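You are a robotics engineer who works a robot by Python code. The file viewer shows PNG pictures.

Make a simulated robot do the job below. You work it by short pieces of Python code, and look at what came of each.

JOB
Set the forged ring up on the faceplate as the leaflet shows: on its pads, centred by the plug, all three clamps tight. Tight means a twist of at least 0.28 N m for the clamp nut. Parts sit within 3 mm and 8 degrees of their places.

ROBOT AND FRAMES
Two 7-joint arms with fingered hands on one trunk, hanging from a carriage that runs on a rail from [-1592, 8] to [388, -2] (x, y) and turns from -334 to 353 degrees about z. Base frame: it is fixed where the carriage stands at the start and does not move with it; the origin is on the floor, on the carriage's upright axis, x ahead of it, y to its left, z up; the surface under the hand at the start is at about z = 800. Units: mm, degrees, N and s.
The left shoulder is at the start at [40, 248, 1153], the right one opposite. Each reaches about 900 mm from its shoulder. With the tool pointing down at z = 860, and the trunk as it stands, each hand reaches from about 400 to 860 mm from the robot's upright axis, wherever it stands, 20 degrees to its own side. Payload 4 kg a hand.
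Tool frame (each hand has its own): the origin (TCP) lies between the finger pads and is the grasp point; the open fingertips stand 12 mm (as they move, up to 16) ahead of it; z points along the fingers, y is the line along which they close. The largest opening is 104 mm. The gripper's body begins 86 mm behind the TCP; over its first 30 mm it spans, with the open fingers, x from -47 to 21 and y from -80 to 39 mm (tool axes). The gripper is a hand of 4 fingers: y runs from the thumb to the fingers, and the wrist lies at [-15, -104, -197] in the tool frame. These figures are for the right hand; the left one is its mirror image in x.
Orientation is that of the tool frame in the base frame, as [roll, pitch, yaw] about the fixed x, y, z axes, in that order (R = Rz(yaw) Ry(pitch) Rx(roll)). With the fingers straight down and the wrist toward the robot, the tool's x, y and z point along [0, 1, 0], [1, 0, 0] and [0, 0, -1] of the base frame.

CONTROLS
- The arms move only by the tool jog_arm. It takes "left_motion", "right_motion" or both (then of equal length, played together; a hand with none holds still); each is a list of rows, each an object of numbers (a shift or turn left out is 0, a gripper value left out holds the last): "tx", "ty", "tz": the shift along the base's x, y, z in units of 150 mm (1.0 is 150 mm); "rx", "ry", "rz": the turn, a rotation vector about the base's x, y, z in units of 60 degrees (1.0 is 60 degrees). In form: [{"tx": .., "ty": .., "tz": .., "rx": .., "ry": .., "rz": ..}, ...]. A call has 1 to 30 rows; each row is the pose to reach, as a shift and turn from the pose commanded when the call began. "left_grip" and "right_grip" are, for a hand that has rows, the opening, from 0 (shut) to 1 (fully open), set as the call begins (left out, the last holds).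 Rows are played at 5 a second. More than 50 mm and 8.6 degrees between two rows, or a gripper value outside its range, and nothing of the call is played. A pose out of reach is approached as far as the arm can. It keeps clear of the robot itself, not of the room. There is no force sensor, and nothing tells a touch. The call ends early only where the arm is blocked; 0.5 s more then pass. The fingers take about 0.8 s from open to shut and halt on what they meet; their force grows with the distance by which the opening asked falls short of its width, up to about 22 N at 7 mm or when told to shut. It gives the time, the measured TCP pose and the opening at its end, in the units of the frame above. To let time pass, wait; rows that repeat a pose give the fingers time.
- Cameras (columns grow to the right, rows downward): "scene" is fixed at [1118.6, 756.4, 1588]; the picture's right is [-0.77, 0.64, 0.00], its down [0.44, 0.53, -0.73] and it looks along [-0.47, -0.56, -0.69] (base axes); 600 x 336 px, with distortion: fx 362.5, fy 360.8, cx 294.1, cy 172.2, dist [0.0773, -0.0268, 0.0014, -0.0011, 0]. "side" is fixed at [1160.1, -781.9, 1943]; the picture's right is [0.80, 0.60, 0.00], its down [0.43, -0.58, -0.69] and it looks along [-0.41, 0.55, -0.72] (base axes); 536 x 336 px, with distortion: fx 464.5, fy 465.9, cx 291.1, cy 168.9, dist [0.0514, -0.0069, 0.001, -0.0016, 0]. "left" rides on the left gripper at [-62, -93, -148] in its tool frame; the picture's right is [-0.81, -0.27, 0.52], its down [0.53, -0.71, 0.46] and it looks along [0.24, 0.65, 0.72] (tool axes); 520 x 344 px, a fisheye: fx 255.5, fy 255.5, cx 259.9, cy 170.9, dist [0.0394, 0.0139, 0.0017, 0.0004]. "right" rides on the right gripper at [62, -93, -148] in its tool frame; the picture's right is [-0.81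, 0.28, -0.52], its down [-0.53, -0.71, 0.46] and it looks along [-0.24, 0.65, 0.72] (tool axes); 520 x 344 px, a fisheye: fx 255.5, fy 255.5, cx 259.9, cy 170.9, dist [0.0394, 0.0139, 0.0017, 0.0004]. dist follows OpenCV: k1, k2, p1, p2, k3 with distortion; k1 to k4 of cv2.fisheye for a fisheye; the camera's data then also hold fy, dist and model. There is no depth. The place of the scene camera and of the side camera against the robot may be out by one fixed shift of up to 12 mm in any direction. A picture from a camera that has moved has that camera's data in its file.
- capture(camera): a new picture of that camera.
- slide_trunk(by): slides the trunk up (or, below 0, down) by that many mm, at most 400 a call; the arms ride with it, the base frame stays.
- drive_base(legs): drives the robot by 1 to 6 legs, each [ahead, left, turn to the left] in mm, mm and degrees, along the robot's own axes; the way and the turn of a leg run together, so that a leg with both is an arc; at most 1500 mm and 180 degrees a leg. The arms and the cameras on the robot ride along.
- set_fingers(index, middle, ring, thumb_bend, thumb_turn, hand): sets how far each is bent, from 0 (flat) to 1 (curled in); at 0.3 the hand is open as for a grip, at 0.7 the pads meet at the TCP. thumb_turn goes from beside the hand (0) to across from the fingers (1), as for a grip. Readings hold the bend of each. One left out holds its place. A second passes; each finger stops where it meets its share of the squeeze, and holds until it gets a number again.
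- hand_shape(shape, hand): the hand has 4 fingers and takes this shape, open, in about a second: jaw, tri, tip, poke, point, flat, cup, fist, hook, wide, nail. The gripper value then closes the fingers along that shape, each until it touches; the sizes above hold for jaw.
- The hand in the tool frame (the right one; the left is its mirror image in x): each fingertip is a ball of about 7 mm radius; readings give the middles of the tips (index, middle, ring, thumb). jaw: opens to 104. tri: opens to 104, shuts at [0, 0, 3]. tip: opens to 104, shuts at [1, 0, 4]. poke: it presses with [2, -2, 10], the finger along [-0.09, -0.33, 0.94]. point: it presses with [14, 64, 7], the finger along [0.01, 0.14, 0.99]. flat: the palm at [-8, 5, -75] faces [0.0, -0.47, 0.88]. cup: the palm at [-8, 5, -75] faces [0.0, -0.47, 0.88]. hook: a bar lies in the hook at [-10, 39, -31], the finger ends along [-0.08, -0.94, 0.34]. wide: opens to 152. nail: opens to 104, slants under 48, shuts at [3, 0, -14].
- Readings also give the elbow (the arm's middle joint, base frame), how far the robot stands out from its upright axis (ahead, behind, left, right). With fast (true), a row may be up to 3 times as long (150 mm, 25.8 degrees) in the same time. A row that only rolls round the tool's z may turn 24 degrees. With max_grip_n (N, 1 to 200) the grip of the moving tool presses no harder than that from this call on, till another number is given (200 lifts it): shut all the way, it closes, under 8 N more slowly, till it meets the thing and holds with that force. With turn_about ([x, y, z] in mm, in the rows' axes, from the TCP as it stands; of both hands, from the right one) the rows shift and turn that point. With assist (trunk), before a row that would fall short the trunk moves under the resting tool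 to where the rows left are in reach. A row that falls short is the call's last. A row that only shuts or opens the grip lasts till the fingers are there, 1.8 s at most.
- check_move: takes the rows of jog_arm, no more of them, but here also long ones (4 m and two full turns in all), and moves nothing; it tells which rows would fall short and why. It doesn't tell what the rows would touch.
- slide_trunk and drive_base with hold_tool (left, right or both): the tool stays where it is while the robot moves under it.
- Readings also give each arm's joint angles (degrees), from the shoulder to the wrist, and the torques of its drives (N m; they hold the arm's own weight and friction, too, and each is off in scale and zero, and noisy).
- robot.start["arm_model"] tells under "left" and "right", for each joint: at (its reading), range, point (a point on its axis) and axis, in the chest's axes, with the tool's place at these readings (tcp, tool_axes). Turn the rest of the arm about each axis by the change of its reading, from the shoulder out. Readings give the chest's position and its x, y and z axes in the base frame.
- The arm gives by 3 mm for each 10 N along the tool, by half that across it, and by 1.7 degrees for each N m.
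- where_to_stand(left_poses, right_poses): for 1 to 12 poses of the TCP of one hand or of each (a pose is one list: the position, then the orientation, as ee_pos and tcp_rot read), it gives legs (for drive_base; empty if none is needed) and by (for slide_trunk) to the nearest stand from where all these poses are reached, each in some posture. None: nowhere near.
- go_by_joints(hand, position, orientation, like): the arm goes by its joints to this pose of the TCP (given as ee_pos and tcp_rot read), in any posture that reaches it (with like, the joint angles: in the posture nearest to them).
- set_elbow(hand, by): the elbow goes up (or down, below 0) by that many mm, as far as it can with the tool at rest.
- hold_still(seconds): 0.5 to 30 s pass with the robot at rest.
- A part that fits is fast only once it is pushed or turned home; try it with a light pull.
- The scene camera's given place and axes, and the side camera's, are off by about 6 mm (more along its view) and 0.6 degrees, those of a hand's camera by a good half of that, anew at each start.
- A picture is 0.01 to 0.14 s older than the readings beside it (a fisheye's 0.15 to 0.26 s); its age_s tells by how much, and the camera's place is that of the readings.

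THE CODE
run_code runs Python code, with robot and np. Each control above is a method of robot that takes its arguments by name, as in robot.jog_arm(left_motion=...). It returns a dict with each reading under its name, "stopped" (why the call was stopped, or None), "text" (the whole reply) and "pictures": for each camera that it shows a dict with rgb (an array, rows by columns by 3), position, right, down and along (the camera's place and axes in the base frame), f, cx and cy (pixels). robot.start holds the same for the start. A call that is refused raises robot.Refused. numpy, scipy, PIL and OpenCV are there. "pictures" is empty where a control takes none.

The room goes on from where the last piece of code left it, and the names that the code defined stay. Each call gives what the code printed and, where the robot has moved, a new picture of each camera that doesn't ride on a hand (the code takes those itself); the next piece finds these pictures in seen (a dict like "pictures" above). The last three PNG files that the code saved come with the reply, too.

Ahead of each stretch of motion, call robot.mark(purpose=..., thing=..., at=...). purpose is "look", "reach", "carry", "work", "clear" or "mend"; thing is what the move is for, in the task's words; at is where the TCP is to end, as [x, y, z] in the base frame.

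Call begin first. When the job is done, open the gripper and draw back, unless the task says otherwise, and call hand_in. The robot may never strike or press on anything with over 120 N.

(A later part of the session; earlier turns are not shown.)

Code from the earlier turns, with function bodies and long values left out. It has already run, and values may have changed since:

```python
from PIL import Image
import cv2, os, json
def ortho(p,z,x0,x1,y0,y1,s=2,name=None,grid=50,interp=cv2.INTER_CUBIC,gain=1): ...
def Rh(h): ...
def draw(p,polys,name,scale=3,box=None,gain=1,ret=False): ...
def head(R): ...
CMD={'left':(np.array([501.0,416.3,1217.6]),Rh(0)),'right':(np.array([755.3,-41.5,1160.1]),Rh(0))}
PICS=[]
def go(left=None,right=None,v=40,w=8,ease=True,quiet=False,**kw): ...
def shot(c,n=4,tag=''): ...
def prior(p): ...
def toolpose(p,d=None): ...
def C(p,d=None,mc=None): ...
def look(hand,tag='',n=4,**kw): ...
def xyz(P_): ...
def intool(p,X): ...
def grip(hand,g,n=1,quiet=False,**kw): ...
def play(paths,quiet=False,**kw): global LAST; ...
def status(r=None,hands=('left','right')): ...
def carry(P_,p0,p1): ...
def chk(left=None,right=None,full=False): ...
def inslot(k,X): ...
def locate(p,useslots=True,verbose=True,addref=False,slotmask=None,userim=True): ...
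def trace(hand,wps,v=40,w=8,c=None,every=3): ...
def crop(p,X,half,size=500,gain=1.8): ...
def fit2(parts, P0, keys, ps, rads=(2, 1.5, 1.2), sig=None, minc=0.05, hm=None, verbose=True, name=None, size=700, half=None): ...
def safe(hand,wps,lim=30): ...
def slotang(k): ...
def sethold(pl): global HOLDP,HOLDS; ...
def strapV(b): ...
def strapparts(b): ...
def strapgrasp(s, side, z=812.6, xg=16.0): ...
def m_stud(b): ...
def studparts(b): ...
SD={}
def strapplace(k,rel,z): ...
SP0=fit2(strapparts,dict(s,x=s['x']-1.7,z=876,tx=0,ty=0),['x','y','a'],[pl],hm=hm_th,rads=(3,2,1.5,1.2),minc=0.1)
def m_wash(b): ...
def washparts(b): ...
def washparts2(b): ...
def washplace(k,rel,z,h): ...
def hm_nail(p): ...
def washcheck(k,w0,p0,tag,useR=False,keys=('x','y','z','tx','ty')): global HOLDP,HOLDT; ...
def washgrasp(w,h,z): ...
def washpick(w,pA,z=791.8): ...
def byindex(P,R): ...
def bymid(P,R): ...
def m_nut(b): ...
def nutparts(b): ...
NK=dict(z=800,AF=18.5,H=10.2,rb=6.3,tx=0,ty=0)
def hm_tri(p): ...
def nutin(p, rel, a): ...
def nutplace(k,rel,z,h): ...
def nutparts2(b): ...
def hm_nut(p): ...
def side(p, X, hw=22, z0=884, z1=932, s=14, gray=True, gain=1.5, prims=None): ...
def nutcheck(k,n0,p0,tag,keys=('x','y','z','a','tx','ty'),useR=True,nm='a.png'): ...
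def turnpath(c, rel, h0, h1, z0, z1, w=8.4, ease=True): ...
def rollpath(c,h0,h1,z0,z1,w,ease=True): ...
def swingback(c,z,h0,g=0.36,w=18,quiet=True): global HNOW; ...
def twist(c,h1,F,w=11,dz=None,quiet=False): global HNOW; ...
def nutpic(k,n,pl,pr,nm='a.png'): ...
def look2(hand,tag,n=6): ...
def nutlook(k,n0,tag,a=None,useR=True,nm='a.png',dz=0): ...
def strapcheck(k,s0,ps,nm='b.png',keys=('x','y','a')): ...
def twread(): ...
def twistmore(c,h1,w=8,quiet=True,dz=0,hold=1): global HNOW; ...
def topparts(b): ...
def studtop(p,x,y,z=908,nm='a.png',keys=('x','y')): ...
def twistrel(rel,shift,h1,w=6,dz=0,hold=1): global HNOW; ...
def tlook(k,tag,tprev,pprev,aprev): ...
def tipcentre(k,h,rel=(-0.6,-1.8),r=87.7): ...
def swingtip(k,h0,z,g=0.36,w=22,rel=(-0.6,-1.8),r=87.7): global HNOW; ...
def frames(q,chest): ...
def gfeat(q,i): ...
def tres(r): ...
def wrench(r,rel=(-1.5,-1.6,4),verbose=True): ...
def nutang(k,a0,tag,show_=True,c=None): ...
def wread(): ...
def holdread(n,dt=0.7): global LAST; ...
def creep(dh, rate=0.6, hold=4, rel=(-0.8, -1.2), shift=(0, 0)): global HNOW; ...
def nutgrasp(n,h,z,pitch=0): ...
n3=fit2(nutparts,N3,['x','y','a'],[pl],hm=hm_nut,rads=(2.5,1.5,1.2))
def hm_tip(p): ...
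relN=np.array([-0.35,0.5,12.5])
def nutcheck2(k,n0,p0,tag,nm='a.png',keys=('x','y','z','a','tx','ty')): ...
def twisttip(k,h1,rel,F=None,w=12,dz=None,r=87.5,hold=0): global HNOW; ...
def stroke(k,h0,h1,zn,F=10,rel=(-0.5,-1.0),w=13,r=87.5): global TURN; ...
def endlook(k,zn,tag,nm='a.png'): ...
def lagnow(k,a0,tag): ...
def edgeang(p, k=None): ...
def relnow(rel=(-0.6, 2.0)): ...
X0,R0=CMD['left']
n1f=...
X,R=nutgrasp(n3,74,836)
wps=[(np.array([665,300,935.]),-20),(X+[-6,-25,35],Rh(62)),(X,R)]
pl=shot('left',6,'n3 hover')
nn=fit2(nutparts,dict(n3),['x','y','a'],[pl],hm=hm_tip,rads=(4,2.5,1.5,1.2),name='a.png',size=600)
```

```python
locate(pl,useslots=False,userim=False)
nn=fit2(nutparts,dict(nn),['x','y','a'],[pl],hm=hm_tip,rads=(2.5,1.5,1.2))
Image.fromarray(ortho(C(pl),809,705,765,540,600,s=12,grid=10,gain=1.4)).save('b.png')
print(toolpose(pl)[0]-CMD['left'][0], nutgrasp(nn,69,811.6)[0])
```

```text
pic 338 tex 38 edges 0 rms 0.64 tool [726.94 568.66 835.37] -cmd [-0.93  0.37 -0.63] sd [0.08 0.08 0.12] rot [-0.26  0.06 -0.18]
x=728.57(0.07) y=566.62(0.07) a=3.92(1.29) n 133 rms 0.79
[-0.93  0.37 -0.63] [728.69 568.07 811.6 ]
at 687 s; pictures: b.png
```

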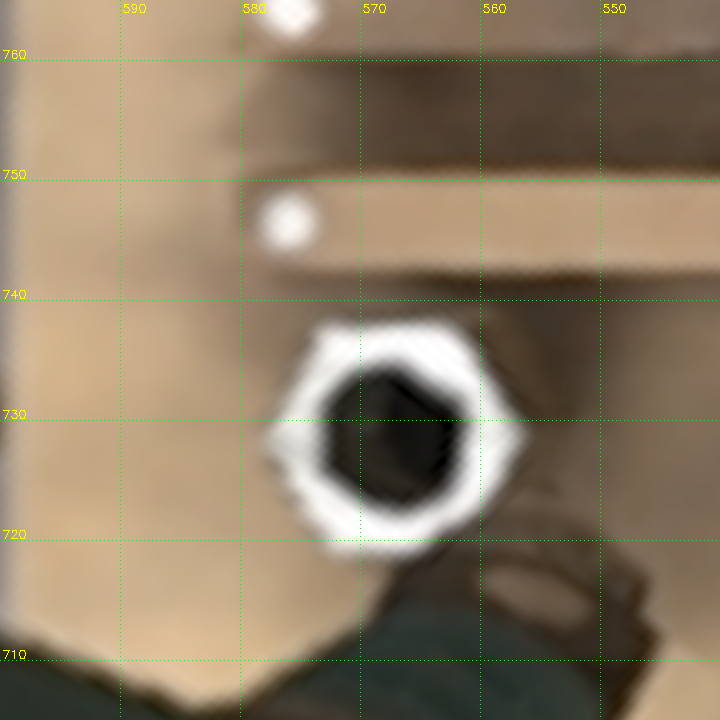

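```python
X,R=nutgrasp(nn,70,811.6); X=X+[0.4,-0.2,0]
go(left=[(X+[0,0,9],R),(X,R)],v=12,w=6,quiet=True)
grip('left',0,max_grip_n=9)
pg=shot('left',6,'N3 gripped'); locate(pg,useslots=False,userim=False); sethold(pg)
ng=fit2(nutparts,dict(nn),['x','y','a'],[pg],hm=hm_tip,rads=(2.5,1.5,1.2),name='a.png',size=600)
print(intool(pg,xyz(ng)),'a-h',(ng['a']-head(toolpose(pg)[1])+30)%60-30)
```

```text
t 689.1 left [728.2 569.4 811.7] h 69.8 open 17.8 err [-0.87  1.53  0.1 ] [-0.09  0.03 -0.2 ] 
     q [68.2, 52.1, -97.5, 58.8, 48.9, -60.4, 98.3] elb [366.8, 484.8, 1173.8] chest [121.4, -0.4, 1261.0] 
     tips [[-0.4, 18.6, 4.8], [8.7, -4.1, -46.9], [24.8, -7.4, -54.9], [-0.7, -16.1, 2.4]] turn [50.0, -40.0]
pic 339 tex 35 edges 0 rms 0.52 tool [729.64 569.25 812.35] -cmd [0.57 1.38 0.75] sd [0.07 0.07 0.1 ] rot [-0.07  0.02 -0.12]
x=729.10(0.10) y=568.07(0.09) a=1.07(1.52) n 87 rms 0.85
[ 0.1  -1.28 12.35] a-h -8.812212039814426
at 689 s; pictures: scene, side, a.png
```

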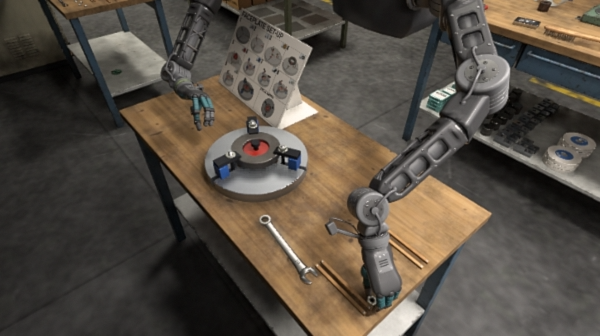

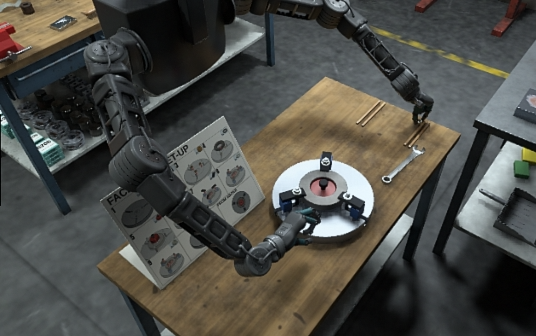

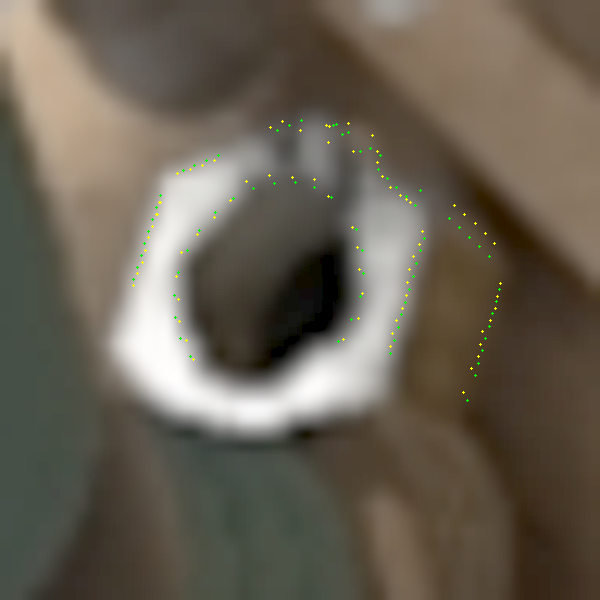

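```python
for i in (240,241,301,302): print(i,PICS[i]['tips'][[0,3]].tolist())
r=robot.capture(camera='left'); print(r['time_s'] if 'time_s' in r else r.keys(), r.get('left_fingertips'))
p2=shot('left',6,'N3 gripped2'); prior(p2); p2['d']=pg['d'].copy()
Image.fromarray(np.hstack([crop(PICS[301],toolpose(PICS[301])[0]-[0,0,4],36,600),crop(p2,toolpose(p2)[0]-[0,0,4],36,600)])).save('a.png')
```

```text
240 [[-8.9, 12.5, 4.6], [0.1, -21.9, 2.9]]
241 [[-8.9, 6.3, 3.4], [0.8, -19.4, 2.7]]
301 [[-0.6, 17.0, 4.0], [-0.4, -17.4, 4.1]]
302 [[-1.4, 15.3, 3.4], [-0.5, -13.4, 2.8]]
dict_keys(['stopped', 'text', 'taken', 'pictures']) None
at 689 s; pictures: a.png
```

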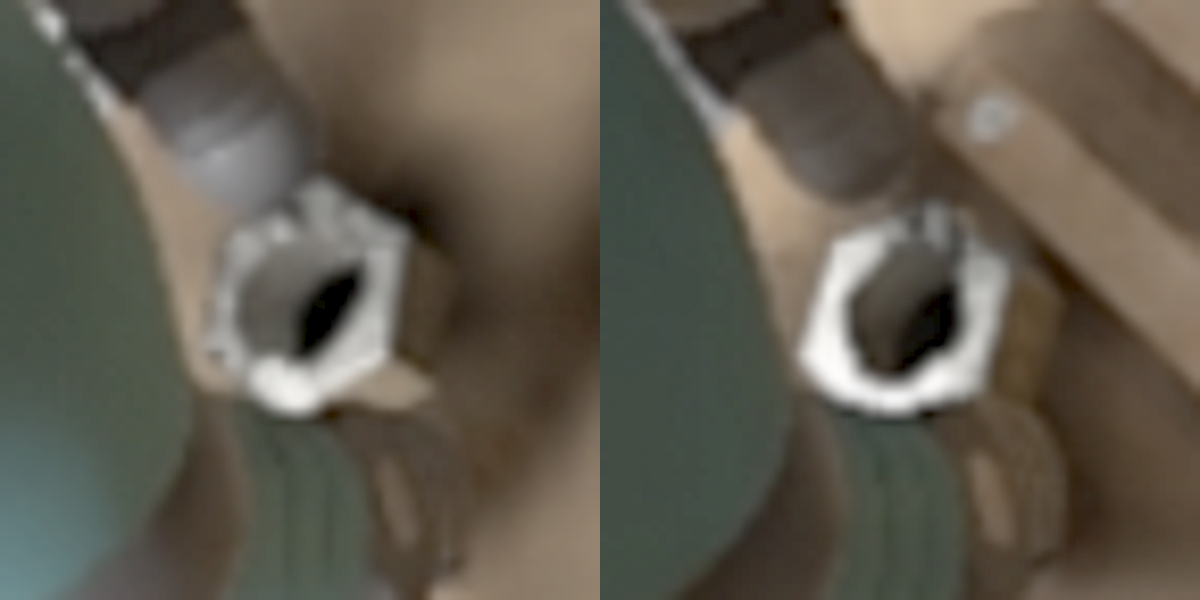

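```python
X,R=CMD['left']
play({'left':[(X+[-0.8,0.3,0.7],R),(X+[-1.2,0.4,1.2],R),(X+[-1.2,0.4,1.2],R)]})
pg=shot('left',6,'N3 gripped3'); locate(pg,useslots=False,userim=False); sethold(pg)
ng=fit2(nutparts,dict(ng),['x','y','a'],[pg],hm=hm_tip,rads=(2.5,1.5,1.2),name='a.png',size=600)
print(intool(pg,xyz(ng)),'a-h',(ng['a']-head(toolpose(pg)[1])+30)%60-30)
```

```text
t 690.3 left [726.2 567.9 812.4] h 69.9 open 11.8 err [-1.67 -0.37 -0.4 ] [ 0.03  0.09 -0.1 ] 
     q [68.2, 52.6, -97.6, 59.7, 48.5, -60.6, 98.8] elb [365.2, 485.5, 1172.6] chest [121.2, -0.6, 1261.0] 
     tips [[0.6, 15.1, 4.6], [8.8, -2.8, -54.1], [25.6, -6.9, -62.3], [-0.3, -13.9, 3.1]] turn [50.0, -40.0]
pic 341 tex 37 edges 0 rms 0.56 tool [727.2  568.64 812.81] -cmd [-0.67  0.37  0.01] sd [0.07 0.07 0.1 ] rot [ 0.07  0.04 -0.11]
x=727.49(0.08) y=568.86(0.12) a=5.18(1.54) n 69 rms 0.77
[-0.21  0.29 12.81] a-h -4.705608334796864
at 690 s; pictures: scene, side, a.png
```

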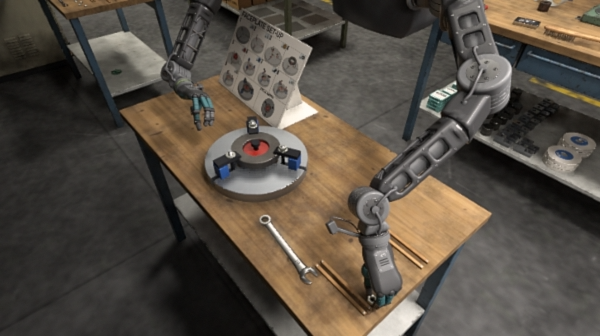

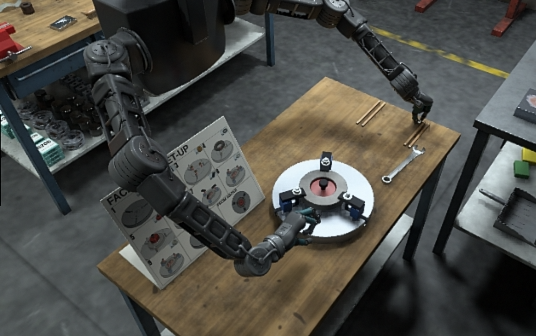

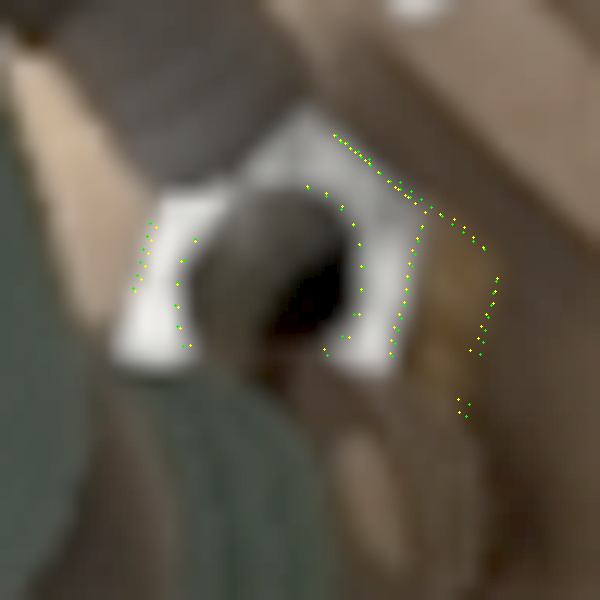

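```python
Xs,Rs=nutplace(0,relN,913.5,66)
robot.mark(purpose='carry',thing='third clamp nut',at=Xs.tolist())
X,R=CMD['left']
go(left=[(X+[0,0,8],R,6),(X+[0,0,22],R,14)],quiet=False)
p3=shot('left',6,'N3 lifted'); locate(p3,useslots=False,userim=False); sethold(p3)
n3l=fit2(nutparts2,carry(ng,pg,p3),['x','y','z','a','tx','ty'],[p3],hm=hm_tip,rads=(2,1.5,1.2),sig=dict(z=0.4,tx=3,ty=3),name='a.png',size=600)
print(intool(p3,xyz(n3l)),'a-h',(n3l['a']-head(toolpose(p3)[1])+30)%60-30)
pr=look('right','for stud0',n=6); 
Image.fromarray(np.hstack([draw(C(pr),[np.array([[745.4,31.6,909.]])],None,1.8,None,1.4,True)[:616],cv2.resize(side(pr,[745.4,31.6],gray=False),(565,616))])).save('b.png')
for h0 in (60,66,72,80):
    Xs,Rs=nutplace(0,relN,913.5,h0)
    wps=[(np.array([735,420,905.]),70),(np.array([744,130,945.]),h0),(Xs+[0,0,10],Rs),(Xs,Rs),(Xs-[0,0,21],Rs)]+[(Xs-[0,0,21],h) for h in range(h0-30,-140,-30)]
    print(h0,chk(left=wps))
```

```text
t 691.6 left [726.5 566.6 834.7] h 69.9 open 11.7 err [-1.37 -1.67 -0.1 ] [ 0.03  0.09 -0.1 ] 
     q [69.9, 54.6, -96.6, 62.9, 48.5, -63.1, 97.9] elb [357.9, 494.8, 1183.9] chest [121.2, -0.7, 1261.0] 
     tips [[0.6, 15.1, 4.6], [8.4, -1.2, -58.8], [24.3, -4.0, -65.7], [-0.3, -13.9, 3.1]] turn [50.0, -40.0]
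pic 342 tex 38 edges 0 rms 0.57 tool [727.22 568.63 833.8 ] -cmd [-0.65  0.36 -1.  ] sd [0.08 0.08 0.12] rot [ 0.06  0.08 -0.1 ]
x=727.89(0.14) y=568.40(0.46) z=820.68(0.56) a=6.75(1.43) tx=-5.50(1.06) ty=-0.43(0.95) n 78 rms 0.67
[-0.72  0.01 13.12] a-h -3.1517306950318655
pic 343 tex 27 edges 121 rms 0.96 tool [ 733.9  -137.7   898.85] -cmd [-1.1   0.3   0.85] sd [0.17 0.13 0.08] rot [0.05 0.11 0.02]
60 every row is in reach
66 every row is in reach
72 left hand would fall short: row 12 (row 12: the arm is stretched; short by 1.0 mm and 19.0 degrees; no clear posture reaches the last pose from here; it does with the tool turned by [-2.0, -30.0, 0.0] degrees about the base axes; with assist the robot looks for a place from which the rows are in reach)
80 left hand would fall short: row 12 (row 12: the arm is stretched; short by 1.0 mm and 11.0 degrees; the last pose is in reach with the trunk moved by -150.0 mm; with assist the robot looks for a place from which the rows are in reach)
at 692 s; pictures: scene, side, a.png, b.png
```

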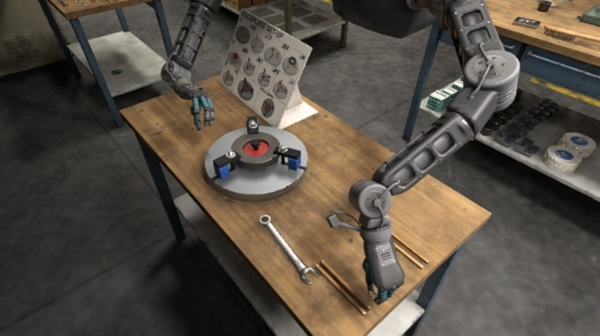

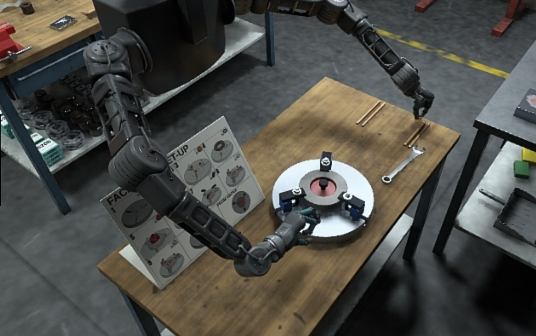

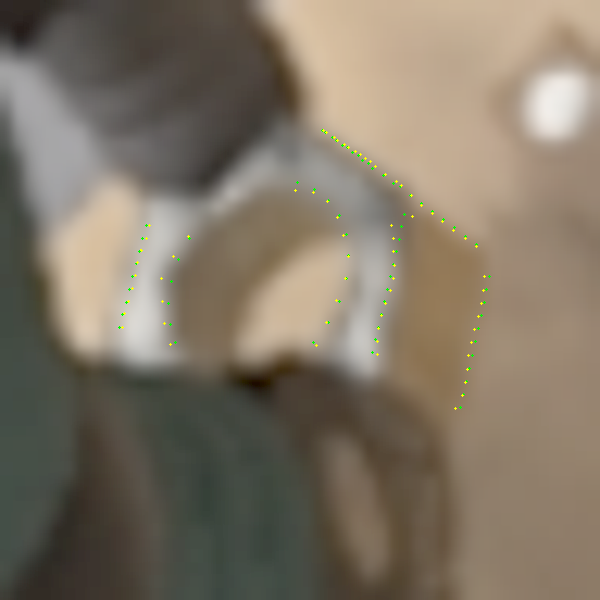

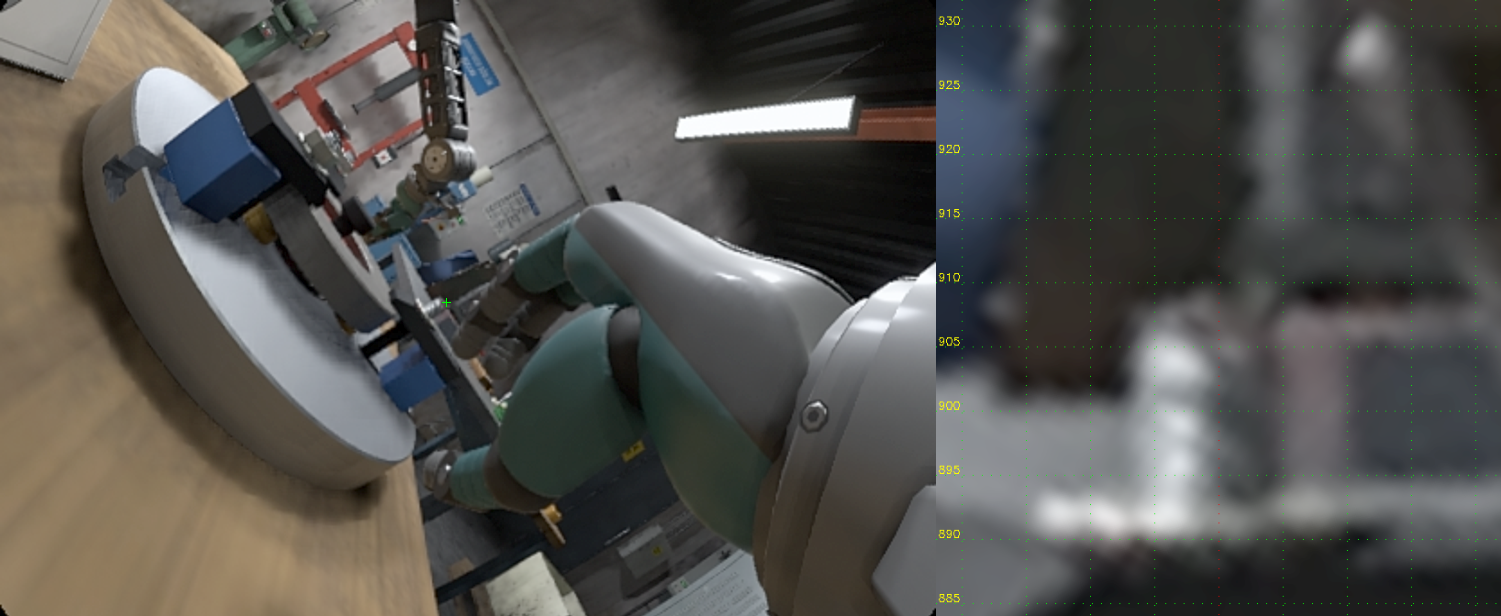

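```python
rel3=np.array([-0.45,0.3,12.8])
Xs,Rs=nutplace(0,rel3,914,68)
wps=[(np.array([730,530,862.]),70,30),(np.array([737,380,915.]),69,45),(np.array([744,110,942.]),68,45),(Xs+[0,12,12],Rs,30),(Xs,Rs,10)]
print(safe('left',wps))
go(left=wps)
HNOW=68
n3a,pl,pr=nutcheck2(0,carry(ng,pg,p3),p3,'N3 over stud')
st0=None
print(SD[0])
```

```text
237.04357249554062
t 695.6 left [743.5  30.4 926.8] h 67.9 open 12.2 err [-1.37 -1.09  0.  ] [-0.17 -0.15 -0.1 ] 
     q [76.9, -0.3, -92.7, 55.7, 50.4, -101.9, 124.4] elb [476.2, 216.1, 1187.5] chest [119.8, 0.1, 1261.6] 
     tips [[0.2, 14.3, 4.4], [8.4, -1.2, -58.8], [24.3, -4.0, -65.7], [-0.6, -14.4, 3.0]] turn [190.0, -20.0]
pic 344 tex 46 edges 83 rms 0.69 tool [742.61  31.9  926.4 ] -cmd [-2.26  0.41 -0.4 ] sd [0.12 0.1  0.2 ] rot [-0.16 -0.07 -0.1 ]
x=743.47(0.37) y=31.90(0.56) z=913.66(0.57) a=8.93(2.10) tx=-0.84(1.89) ty=0.76(2.18) n 70 rms 0.72
nut r,t,z [ 85.75   0.16 913.66] in tool [-0.77  0.35 12.73] a-h 1.0
{'x': 745.4, 'y': 31.6, 'z': 813.9, 'r': 5.8, 'L': 94, 'c': 1.0, 'tx': 0, 'ty': 0, 'low': 0}
at 696 s; pictures: scene, side, a.png
```

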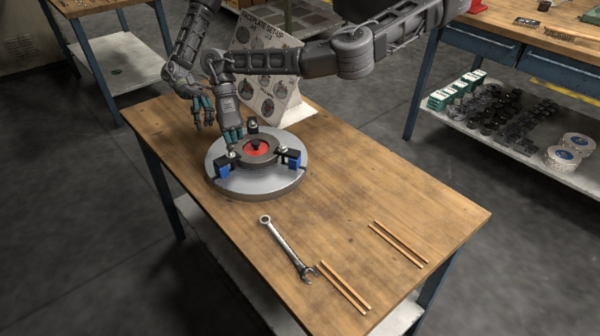

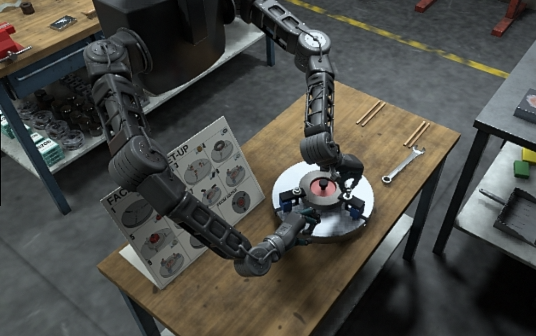

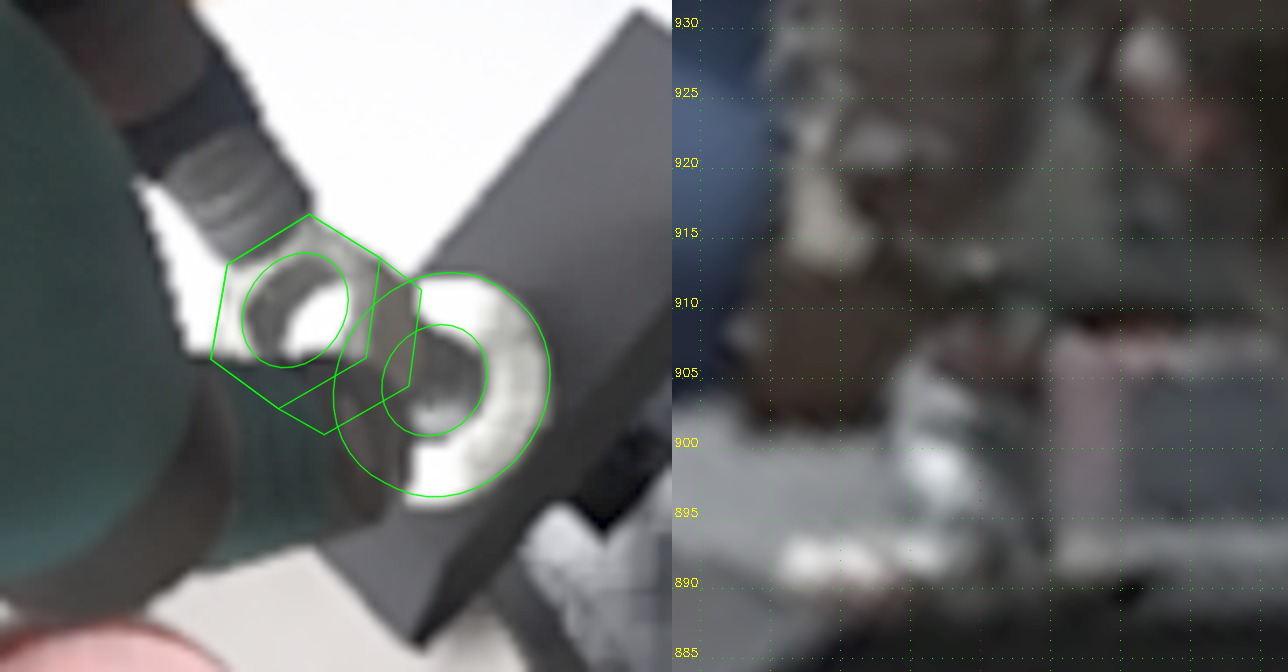

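```python
X,R=CMD['left']; d=np.array([1.6,-0.3,0])
go(left=[(X+d+[0,0,-2.5],R,2.5),(X+d+[0,0,-9],R,2.5)],quiet=True); wread()
n3b,pl2,pr=nutcheck2(0,n3a,pl,'N3 on tip')
```

```text
herr -0.10 perr [ 1.8 -0.3  0.2] tips [[0.2, 14.3, 4.4], [-0.1, -13.0, 2.4]]  t 697.2 h 67.9 F(tool) [-0.9  0.3  1.1]  Mz(cw) -0.03 +-0.08  chi 2.5
pic 346 tex 40 edges 85 rms 0.64 tool [745.55  31.59 917.95] -cmd [-0.92  0.4   0.15] sd [0.11 0.1  0.2 ] rot [-0.08 -0.08 -0.09]
x=745.74(0.42) y=31.70(0.56) z=905.44(0.57) a=6.39(2.36) tx=-2.23(1.92) ty=0.89(2.35) n 61 rms 0.74
nut r,t,z [ 88.02  -0.03 905.44] in tool [-0.12  0.18 12.51] a-h -1.5
at 697 s; pictures: scene, side, a.png
```

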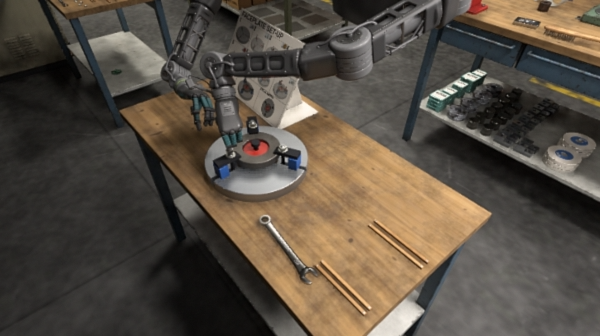

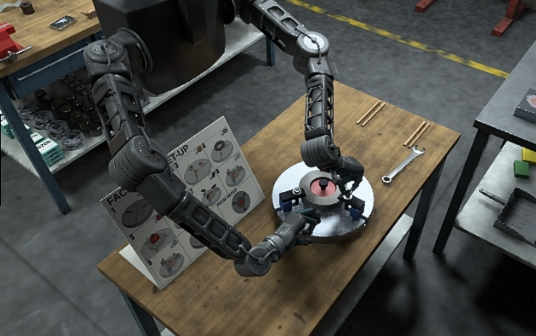

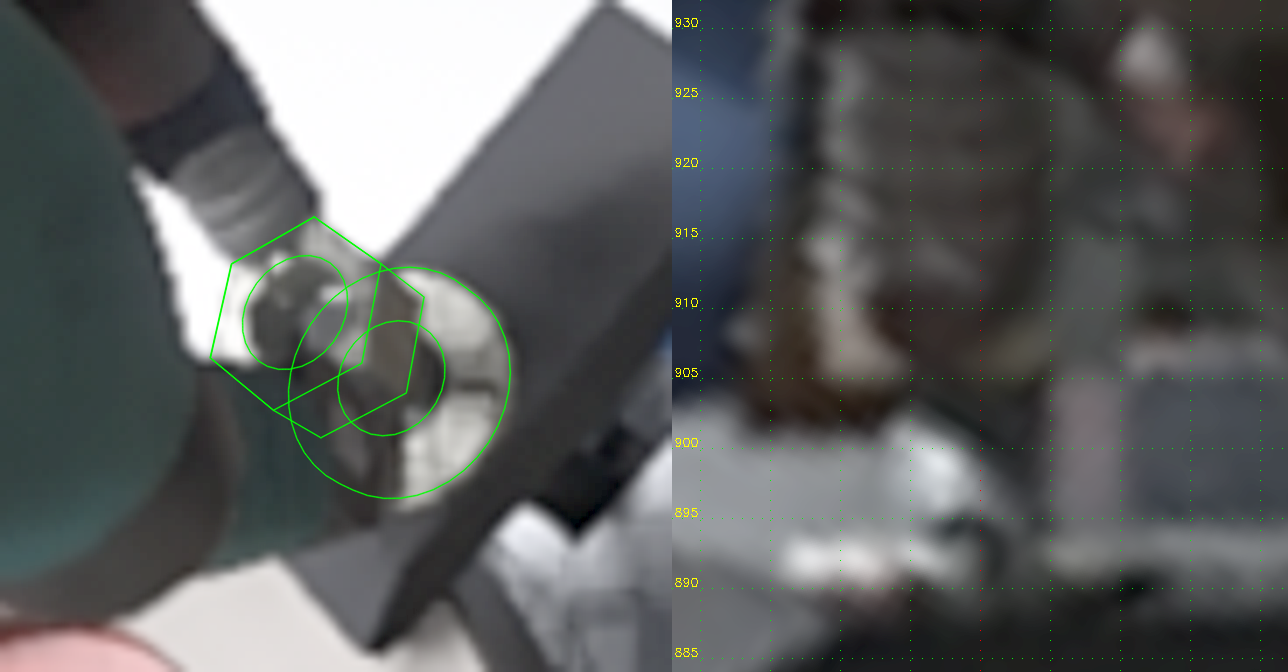

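```python
X,R=CMD['left']
go(left=[(np.array([X[0]-0.4,X[1],910.4]),R,2.2)],quiet=True); wread()
n3c,pl3,pr=nutcheck2(0,n3b,pl2,'N3 seated on thread')
s0=strapcheck(0,SP0,[pl3])
```

```text
herr -0.10 perr [ 0.2 -0.8 -1. ] tips [[0.2, 14.3, 4.4], [-1.3, -14.1, 2.8]]  t 698.9 h 67.9 F(tool) [-0.4  0.1  3.2]  Mz(cw) -0.02 +-0.08  chi 1.6
pic 348 tex 35 edges 87 rms 0.68 tool [745.79  31.39 911.02] -cmd [-0.28  0.2   0.62] sd [0.13 0.11 0.23] rot [-0.03 -0.2  -0.15]
x=746.37(0.36) y=31.59(0.53) z=898.77(0.57) a=7.00(2.07) tx=-1.42(1.91) ty=1.38(2.10) n 60 rms 0.71
nut r,t,z [ 88.65  -0.13 898.77] in tool [-0.42  0.39 12.25] a-h -0.9
x=744.84(0.07) y=31.13(0.05) a=0.06(0.11) n 287 rms 0.88
strap 0 r,t [87.13 -0.6 ] yaw 0.3
at 699 s; pictures: scene, side, a.png, b.png
```

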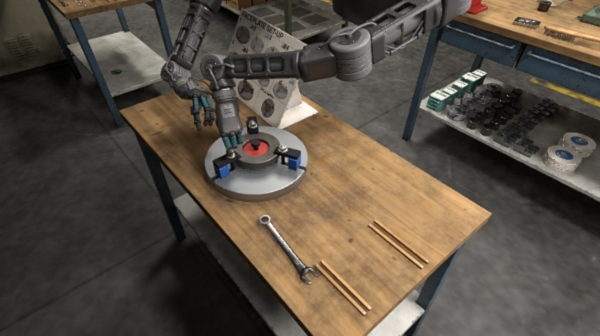

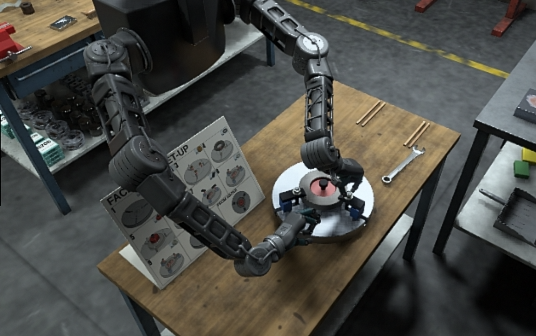

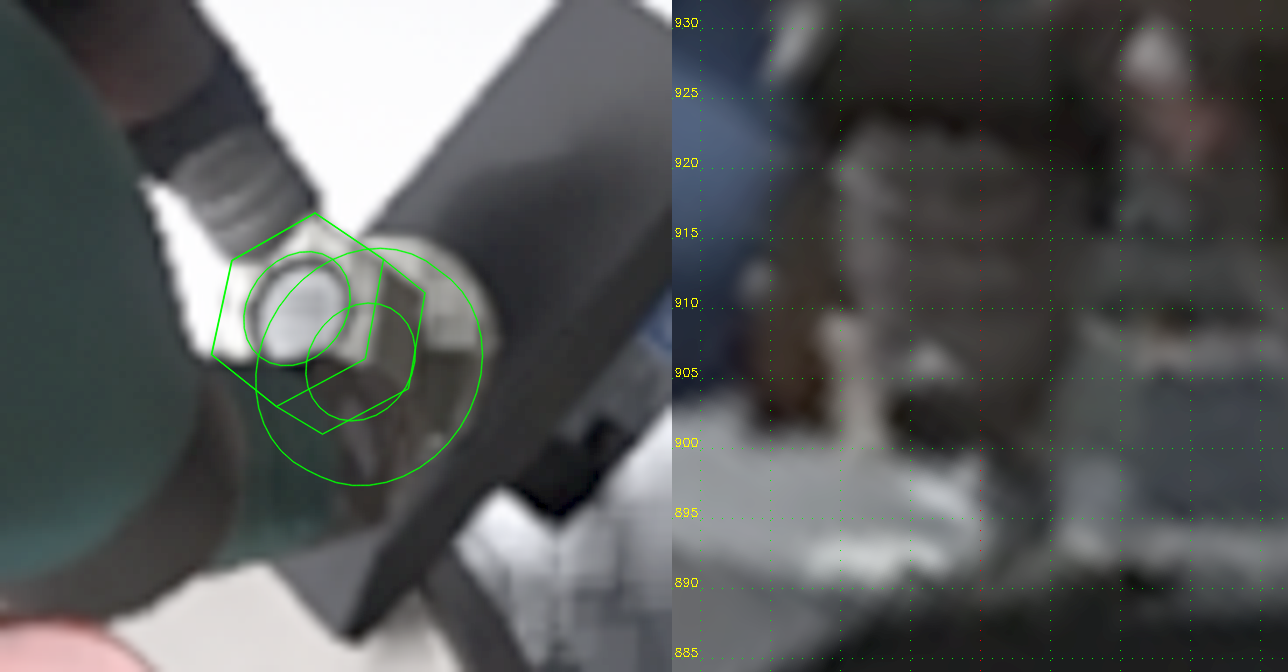

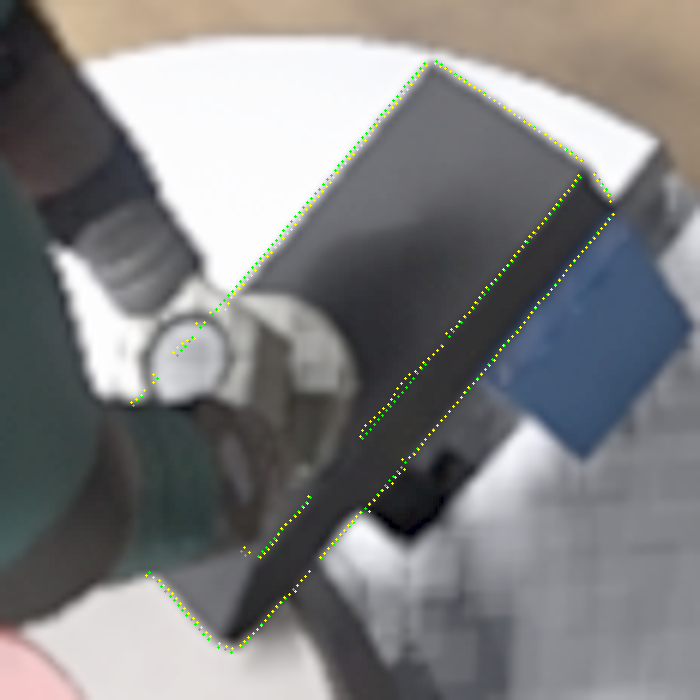

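```python
SP0b=s0
X,R=CMD['left']
print(chk(left=[(np.r_[tipcentre(0,h,(-0.4,0),87.4),909.5],h) for h in range(53,-113,-15)]))
robot.mark(purpose='work',thing='third clamp nut',at=[745,32,904.5])
HNOW=68.; twisttip(0,-112,[-0.5,0.1],w=11,dz=-0.9,r=87.3); TURN=180
n,pl,pr=endlook(0,899.1-TURN*1.75/360,'N3 s1'); s0=strapcheck(0,s0,[pl]); status(hands=['left'])
```

```text
every row is in reach
herr  0.10 perr [-0.8 -0.4 -0.8] tips [[0.2, 14.3, 4.4], [-1.3, -14.1, 2.8]]  t 703.0 h -111.9 F(tool) [-1.   0.1  4.4]  Mz(cw) 0.09 +-0.08  chi 2.0
pic 350 tex 0 edges 116 rms 0.56 tool [745.04  31.3  909.84] -cmd [-0.48 -0.33  0.34] sd [0.19 0.16 0.17] rot [-0.26 -0.01  1.81]
TURN 180 nut r,t [86.77 -0.15] in tool [-0.63 -0.12 11.62] a-h 9.3
x=745.16(0.06) y=30.77(0.05) a=-0.23(0.14) n 211 rms 0.71
strap 0 r,t [87.45 -0.96] yaw 0.1
t 703.0 left [744.9  32.3 910.3] h -111.9 open 12.3 err [-0.62  0.67  0.8 ] [-0.32  0.02  0.1 ] 
     q [74.5, 6.0, -83.6, 32.4, 115.6, -78.8, -92.8] elb [475.6, 254.6, 1180.3] chest [120.2, -0.1, 1261.1] 
     tips [[0.2, 14.3, 4.4], [8.4, -1.2, -58.8], [24.3, -4.0, -65.7], [-1.3, -14.1, 2.8]] turn [0.0, -60.0]
at 703 s; pictures: scene, side, a.png, b.png
```

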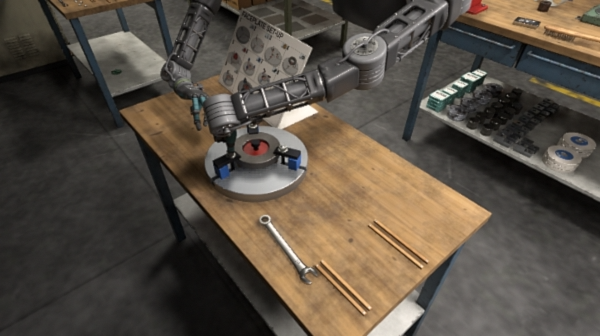

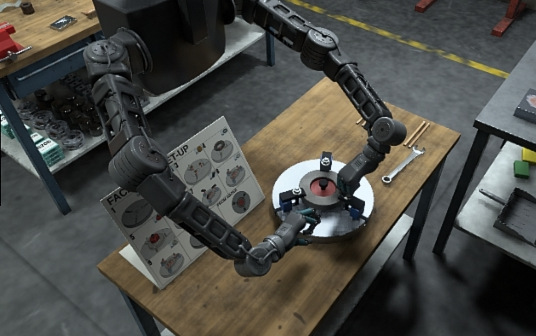

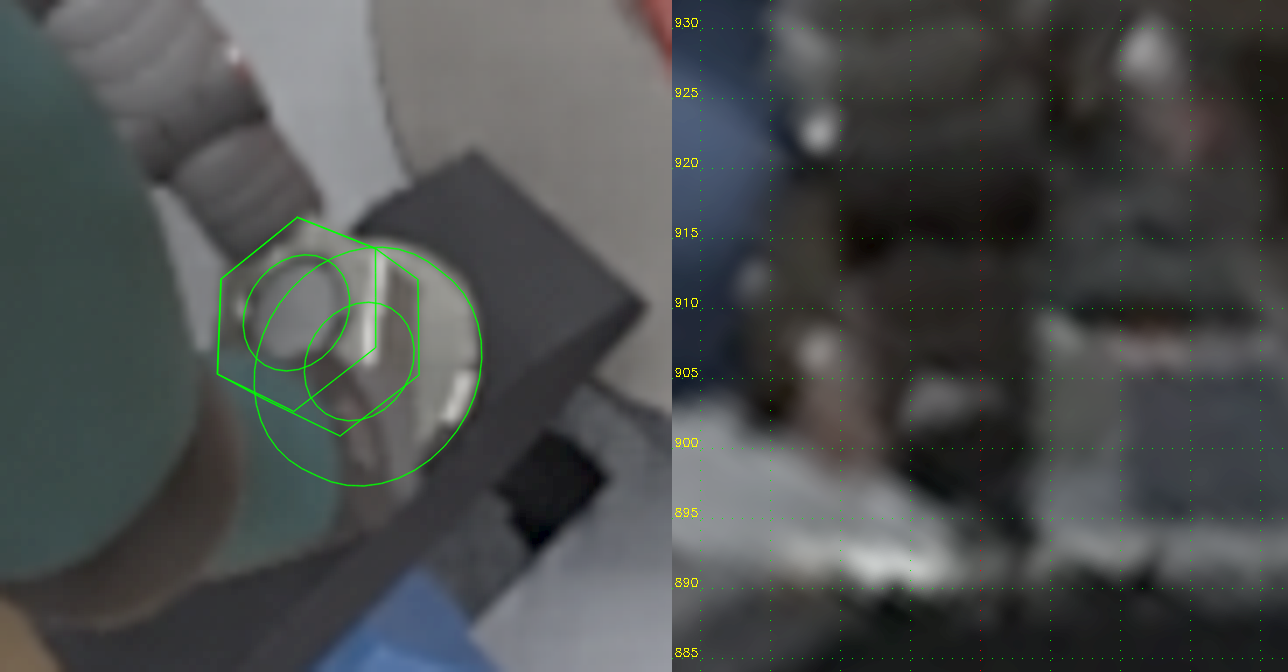

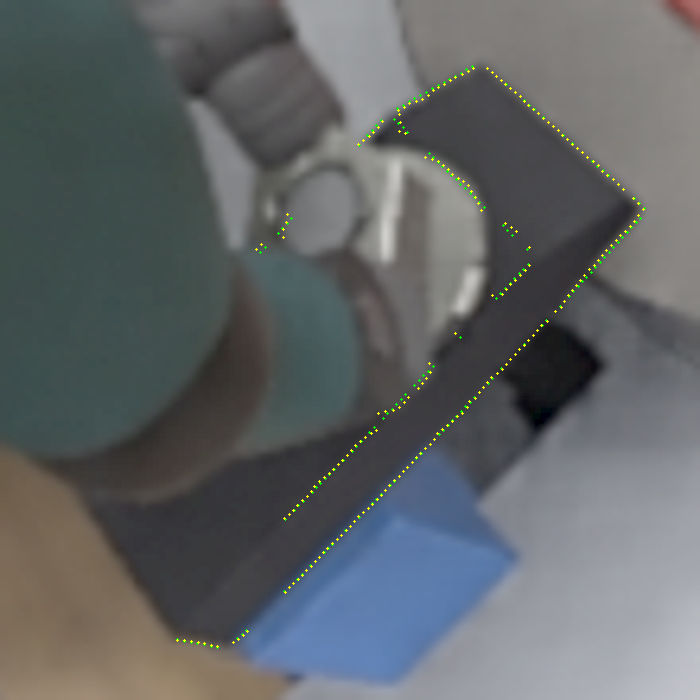

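```python
for i in range(2):
    stroke(0,69,-111,zn=899.1-TURN*1.75/360,F=10,rel=(-0.3,-0.4),r=87.4)
    n,pl,pr=endlook(0,899.1-TURN*1.75/360,'N3 s'); s0=strapcheck(0,s0,[pl])
    rt=inslot(0,xyz(s0))
    if abs(rt[0]-87.5)>1.6 or abs(rt[1])>1.6 or abs(s0['a']-slotang(0))>3.5: print('check'); break
```

```text
herr -0.20 perr [-0.3  1.8  0.5] tips [[-1.4, 11.8, 4.8], [-0.9, -16.6, 3.3]]  t 711.4 h -111.2 F(tool) [-4.4 -0.5 -0.7]  Mz(cw) 0.06 +-0.08  chi 2.7
pic 352 tex 0 edges 111 rms 0.64 tool [744.72  29.7  907.38] -cmd [-0.53 -1.54 -0.77] sd [0.19 0.16 0.18] rot [-0.38 -0.11  1.17]
TURN 360 nut r,t [86.8   0.76] in tool [-1.17 -2.61 10.01] a-h -0.8
x=744.94(0.06) y=30.79(0.06) a=-0.17(0.13) n 188 rms 0.70
strap 0 r,t [87.23 -0.94] yaw 0.1
herr -0.10 perr [-0.6  0.2  0.1] tips [[-1.3, 14.3, 4.2], [0.9, -14.4, 2.2]]  t 720.3 h -111.1 F(tool) [-3.6  2.2  2.2]  Mz(cw) 0.12 +-0.08  chi 1.1
pic 354 tex 72 edges 115 rms 0.52 tool [745.16  31.19 906.31] -cmd [-0.1  -0.05 -0.96] sd [0.08 0.11 0.11] rot [-0.48  0.17  1.08]
TURN 540 nut r,t [87.14  0.85] in tool [-0.75 -1.29  9.83] a-h 2.7
x=745.36(0.07) y=30.92(0.05) a=-0.10(0.14) n 185 rms 0.68
strap 0 r,t [87.65 -0.81] yaw 0.2
at 720 s; pictures: scene, side, a.png, b.png
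```

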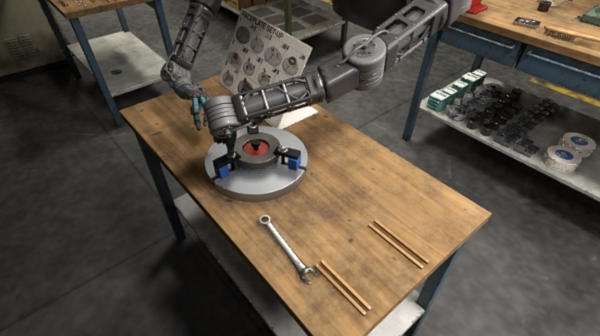

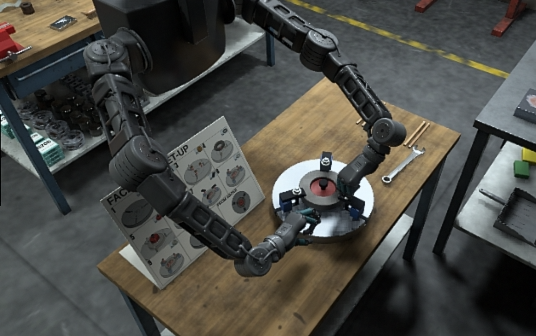

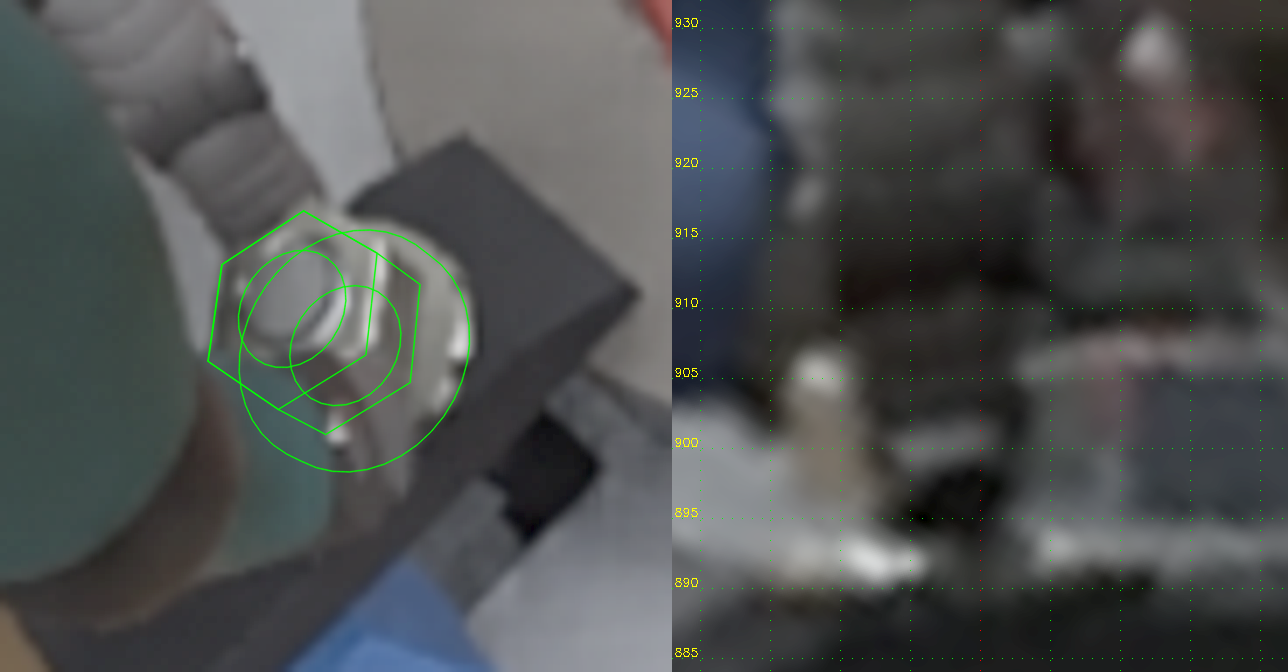

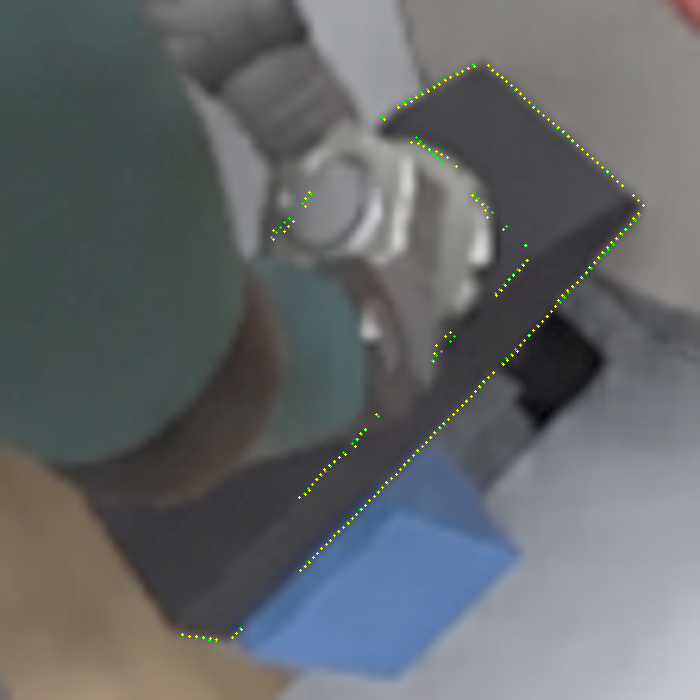

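```python
for i in range(3):
    stroke(0,69,-111,zn=899.1-TURN*1.75/360,F=10,rel=(-0.4,-0.6),r=87.4)
    n,pl,pr=endlook(0,899.1-TURN*1.75/360,'N3 s'); s0=strapcheck(0,s0,[pl])
    rt=inslot(0,xyz(s0))
    if abs(rt[0]-87.5)>1.6 or abs(rt[1])>1.7 or abs(s0['a']-slotang(0))>3.5: print('check'); break
```

```text
herr  0.10 perr [0.6 1.3 0.7] tips [[0.3, 13.1, 3.8], [0.1, -14.9, 3.1]]  t 729.2 h -110.9 F(tool) [-3.9  1.7 -0.9]  Mz(cw) 0.05 +-0.08  chi 0.8
pic 356 tex 74 edges 113 rms 0.56 tool [745.38  30.19 905.51] -cmd [ 0.11 -0.84 -0.89] sd [0.09 0.11 0.11] rot [-0.54 -0.13  1.25]
TURN 720 nut r,t [85.6   0.03] in tool [-2.53 -0.87  9.89] a-h -3.7
x=745.34(0.06) y=30.96(0.05) a=-0.05(0.13) n 187 rms 0.68
strap 0 r,t [87.62 -0.77] yaw 0.2
herr -0.40 perr [-1.4 -0.2  0.3] tips [[-0.8, 12.8, 4.0], [0.9, -14.5, 3.0]]  t 737.7 h -111.4 F(tool) [-5.4  1.  -1.1]  Mz(cw) 0.03 +-0.08  chi 0.7
pic 358 tex 80 edges 118 rms 0.52 tool [744.38  30.27 904.78] -cmd [-0.9  -0.75 -0.74] sd [0.08 0.11 0.11] rot [-0.39  0.2  -0.34]
TURN 900 nut r,t [87.29  0.58] in tool [-0.15 -2.2  10.04] a-h -1.5
x=745.23(0.06) y=31.01(0.06) a=-0.16(0.13) n 192 rms 0.72
strap 0 r,t [87.51 -0.72] yaw 0.1
herr -0.20 perr [ 0.2  0.1 -0.6] tips [[0.1, 12.8, 3.6], [1.1, -15.9, 2.9]]  t 746.7 h -111.2 F(tool) [-3.5  1.8  0. ]  Mz(cw) 0.01 +-0.08  chi 1.5
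pic 360 tex 76 edges 115 rms 0.52 tool [744.11  30.48 904.  ] -cmd [-1.17 -0.54 -0.65] sd [0.08 0.11 0.11] rot [-0.5   0.3   0.02]
TURN 1080 nut r,t [85.96 -0.63] in tool [-0.61 -0.53 10.14] a-h -3.5
x=745.31(0.06) y=30.92(0.05) a=-0.10(0.14) n 176 rms 0.68
strap 0 r,t [87.6 -0.8] yaw 0.2
at 747 s; pictures: scene, side, a.png, b.png
```

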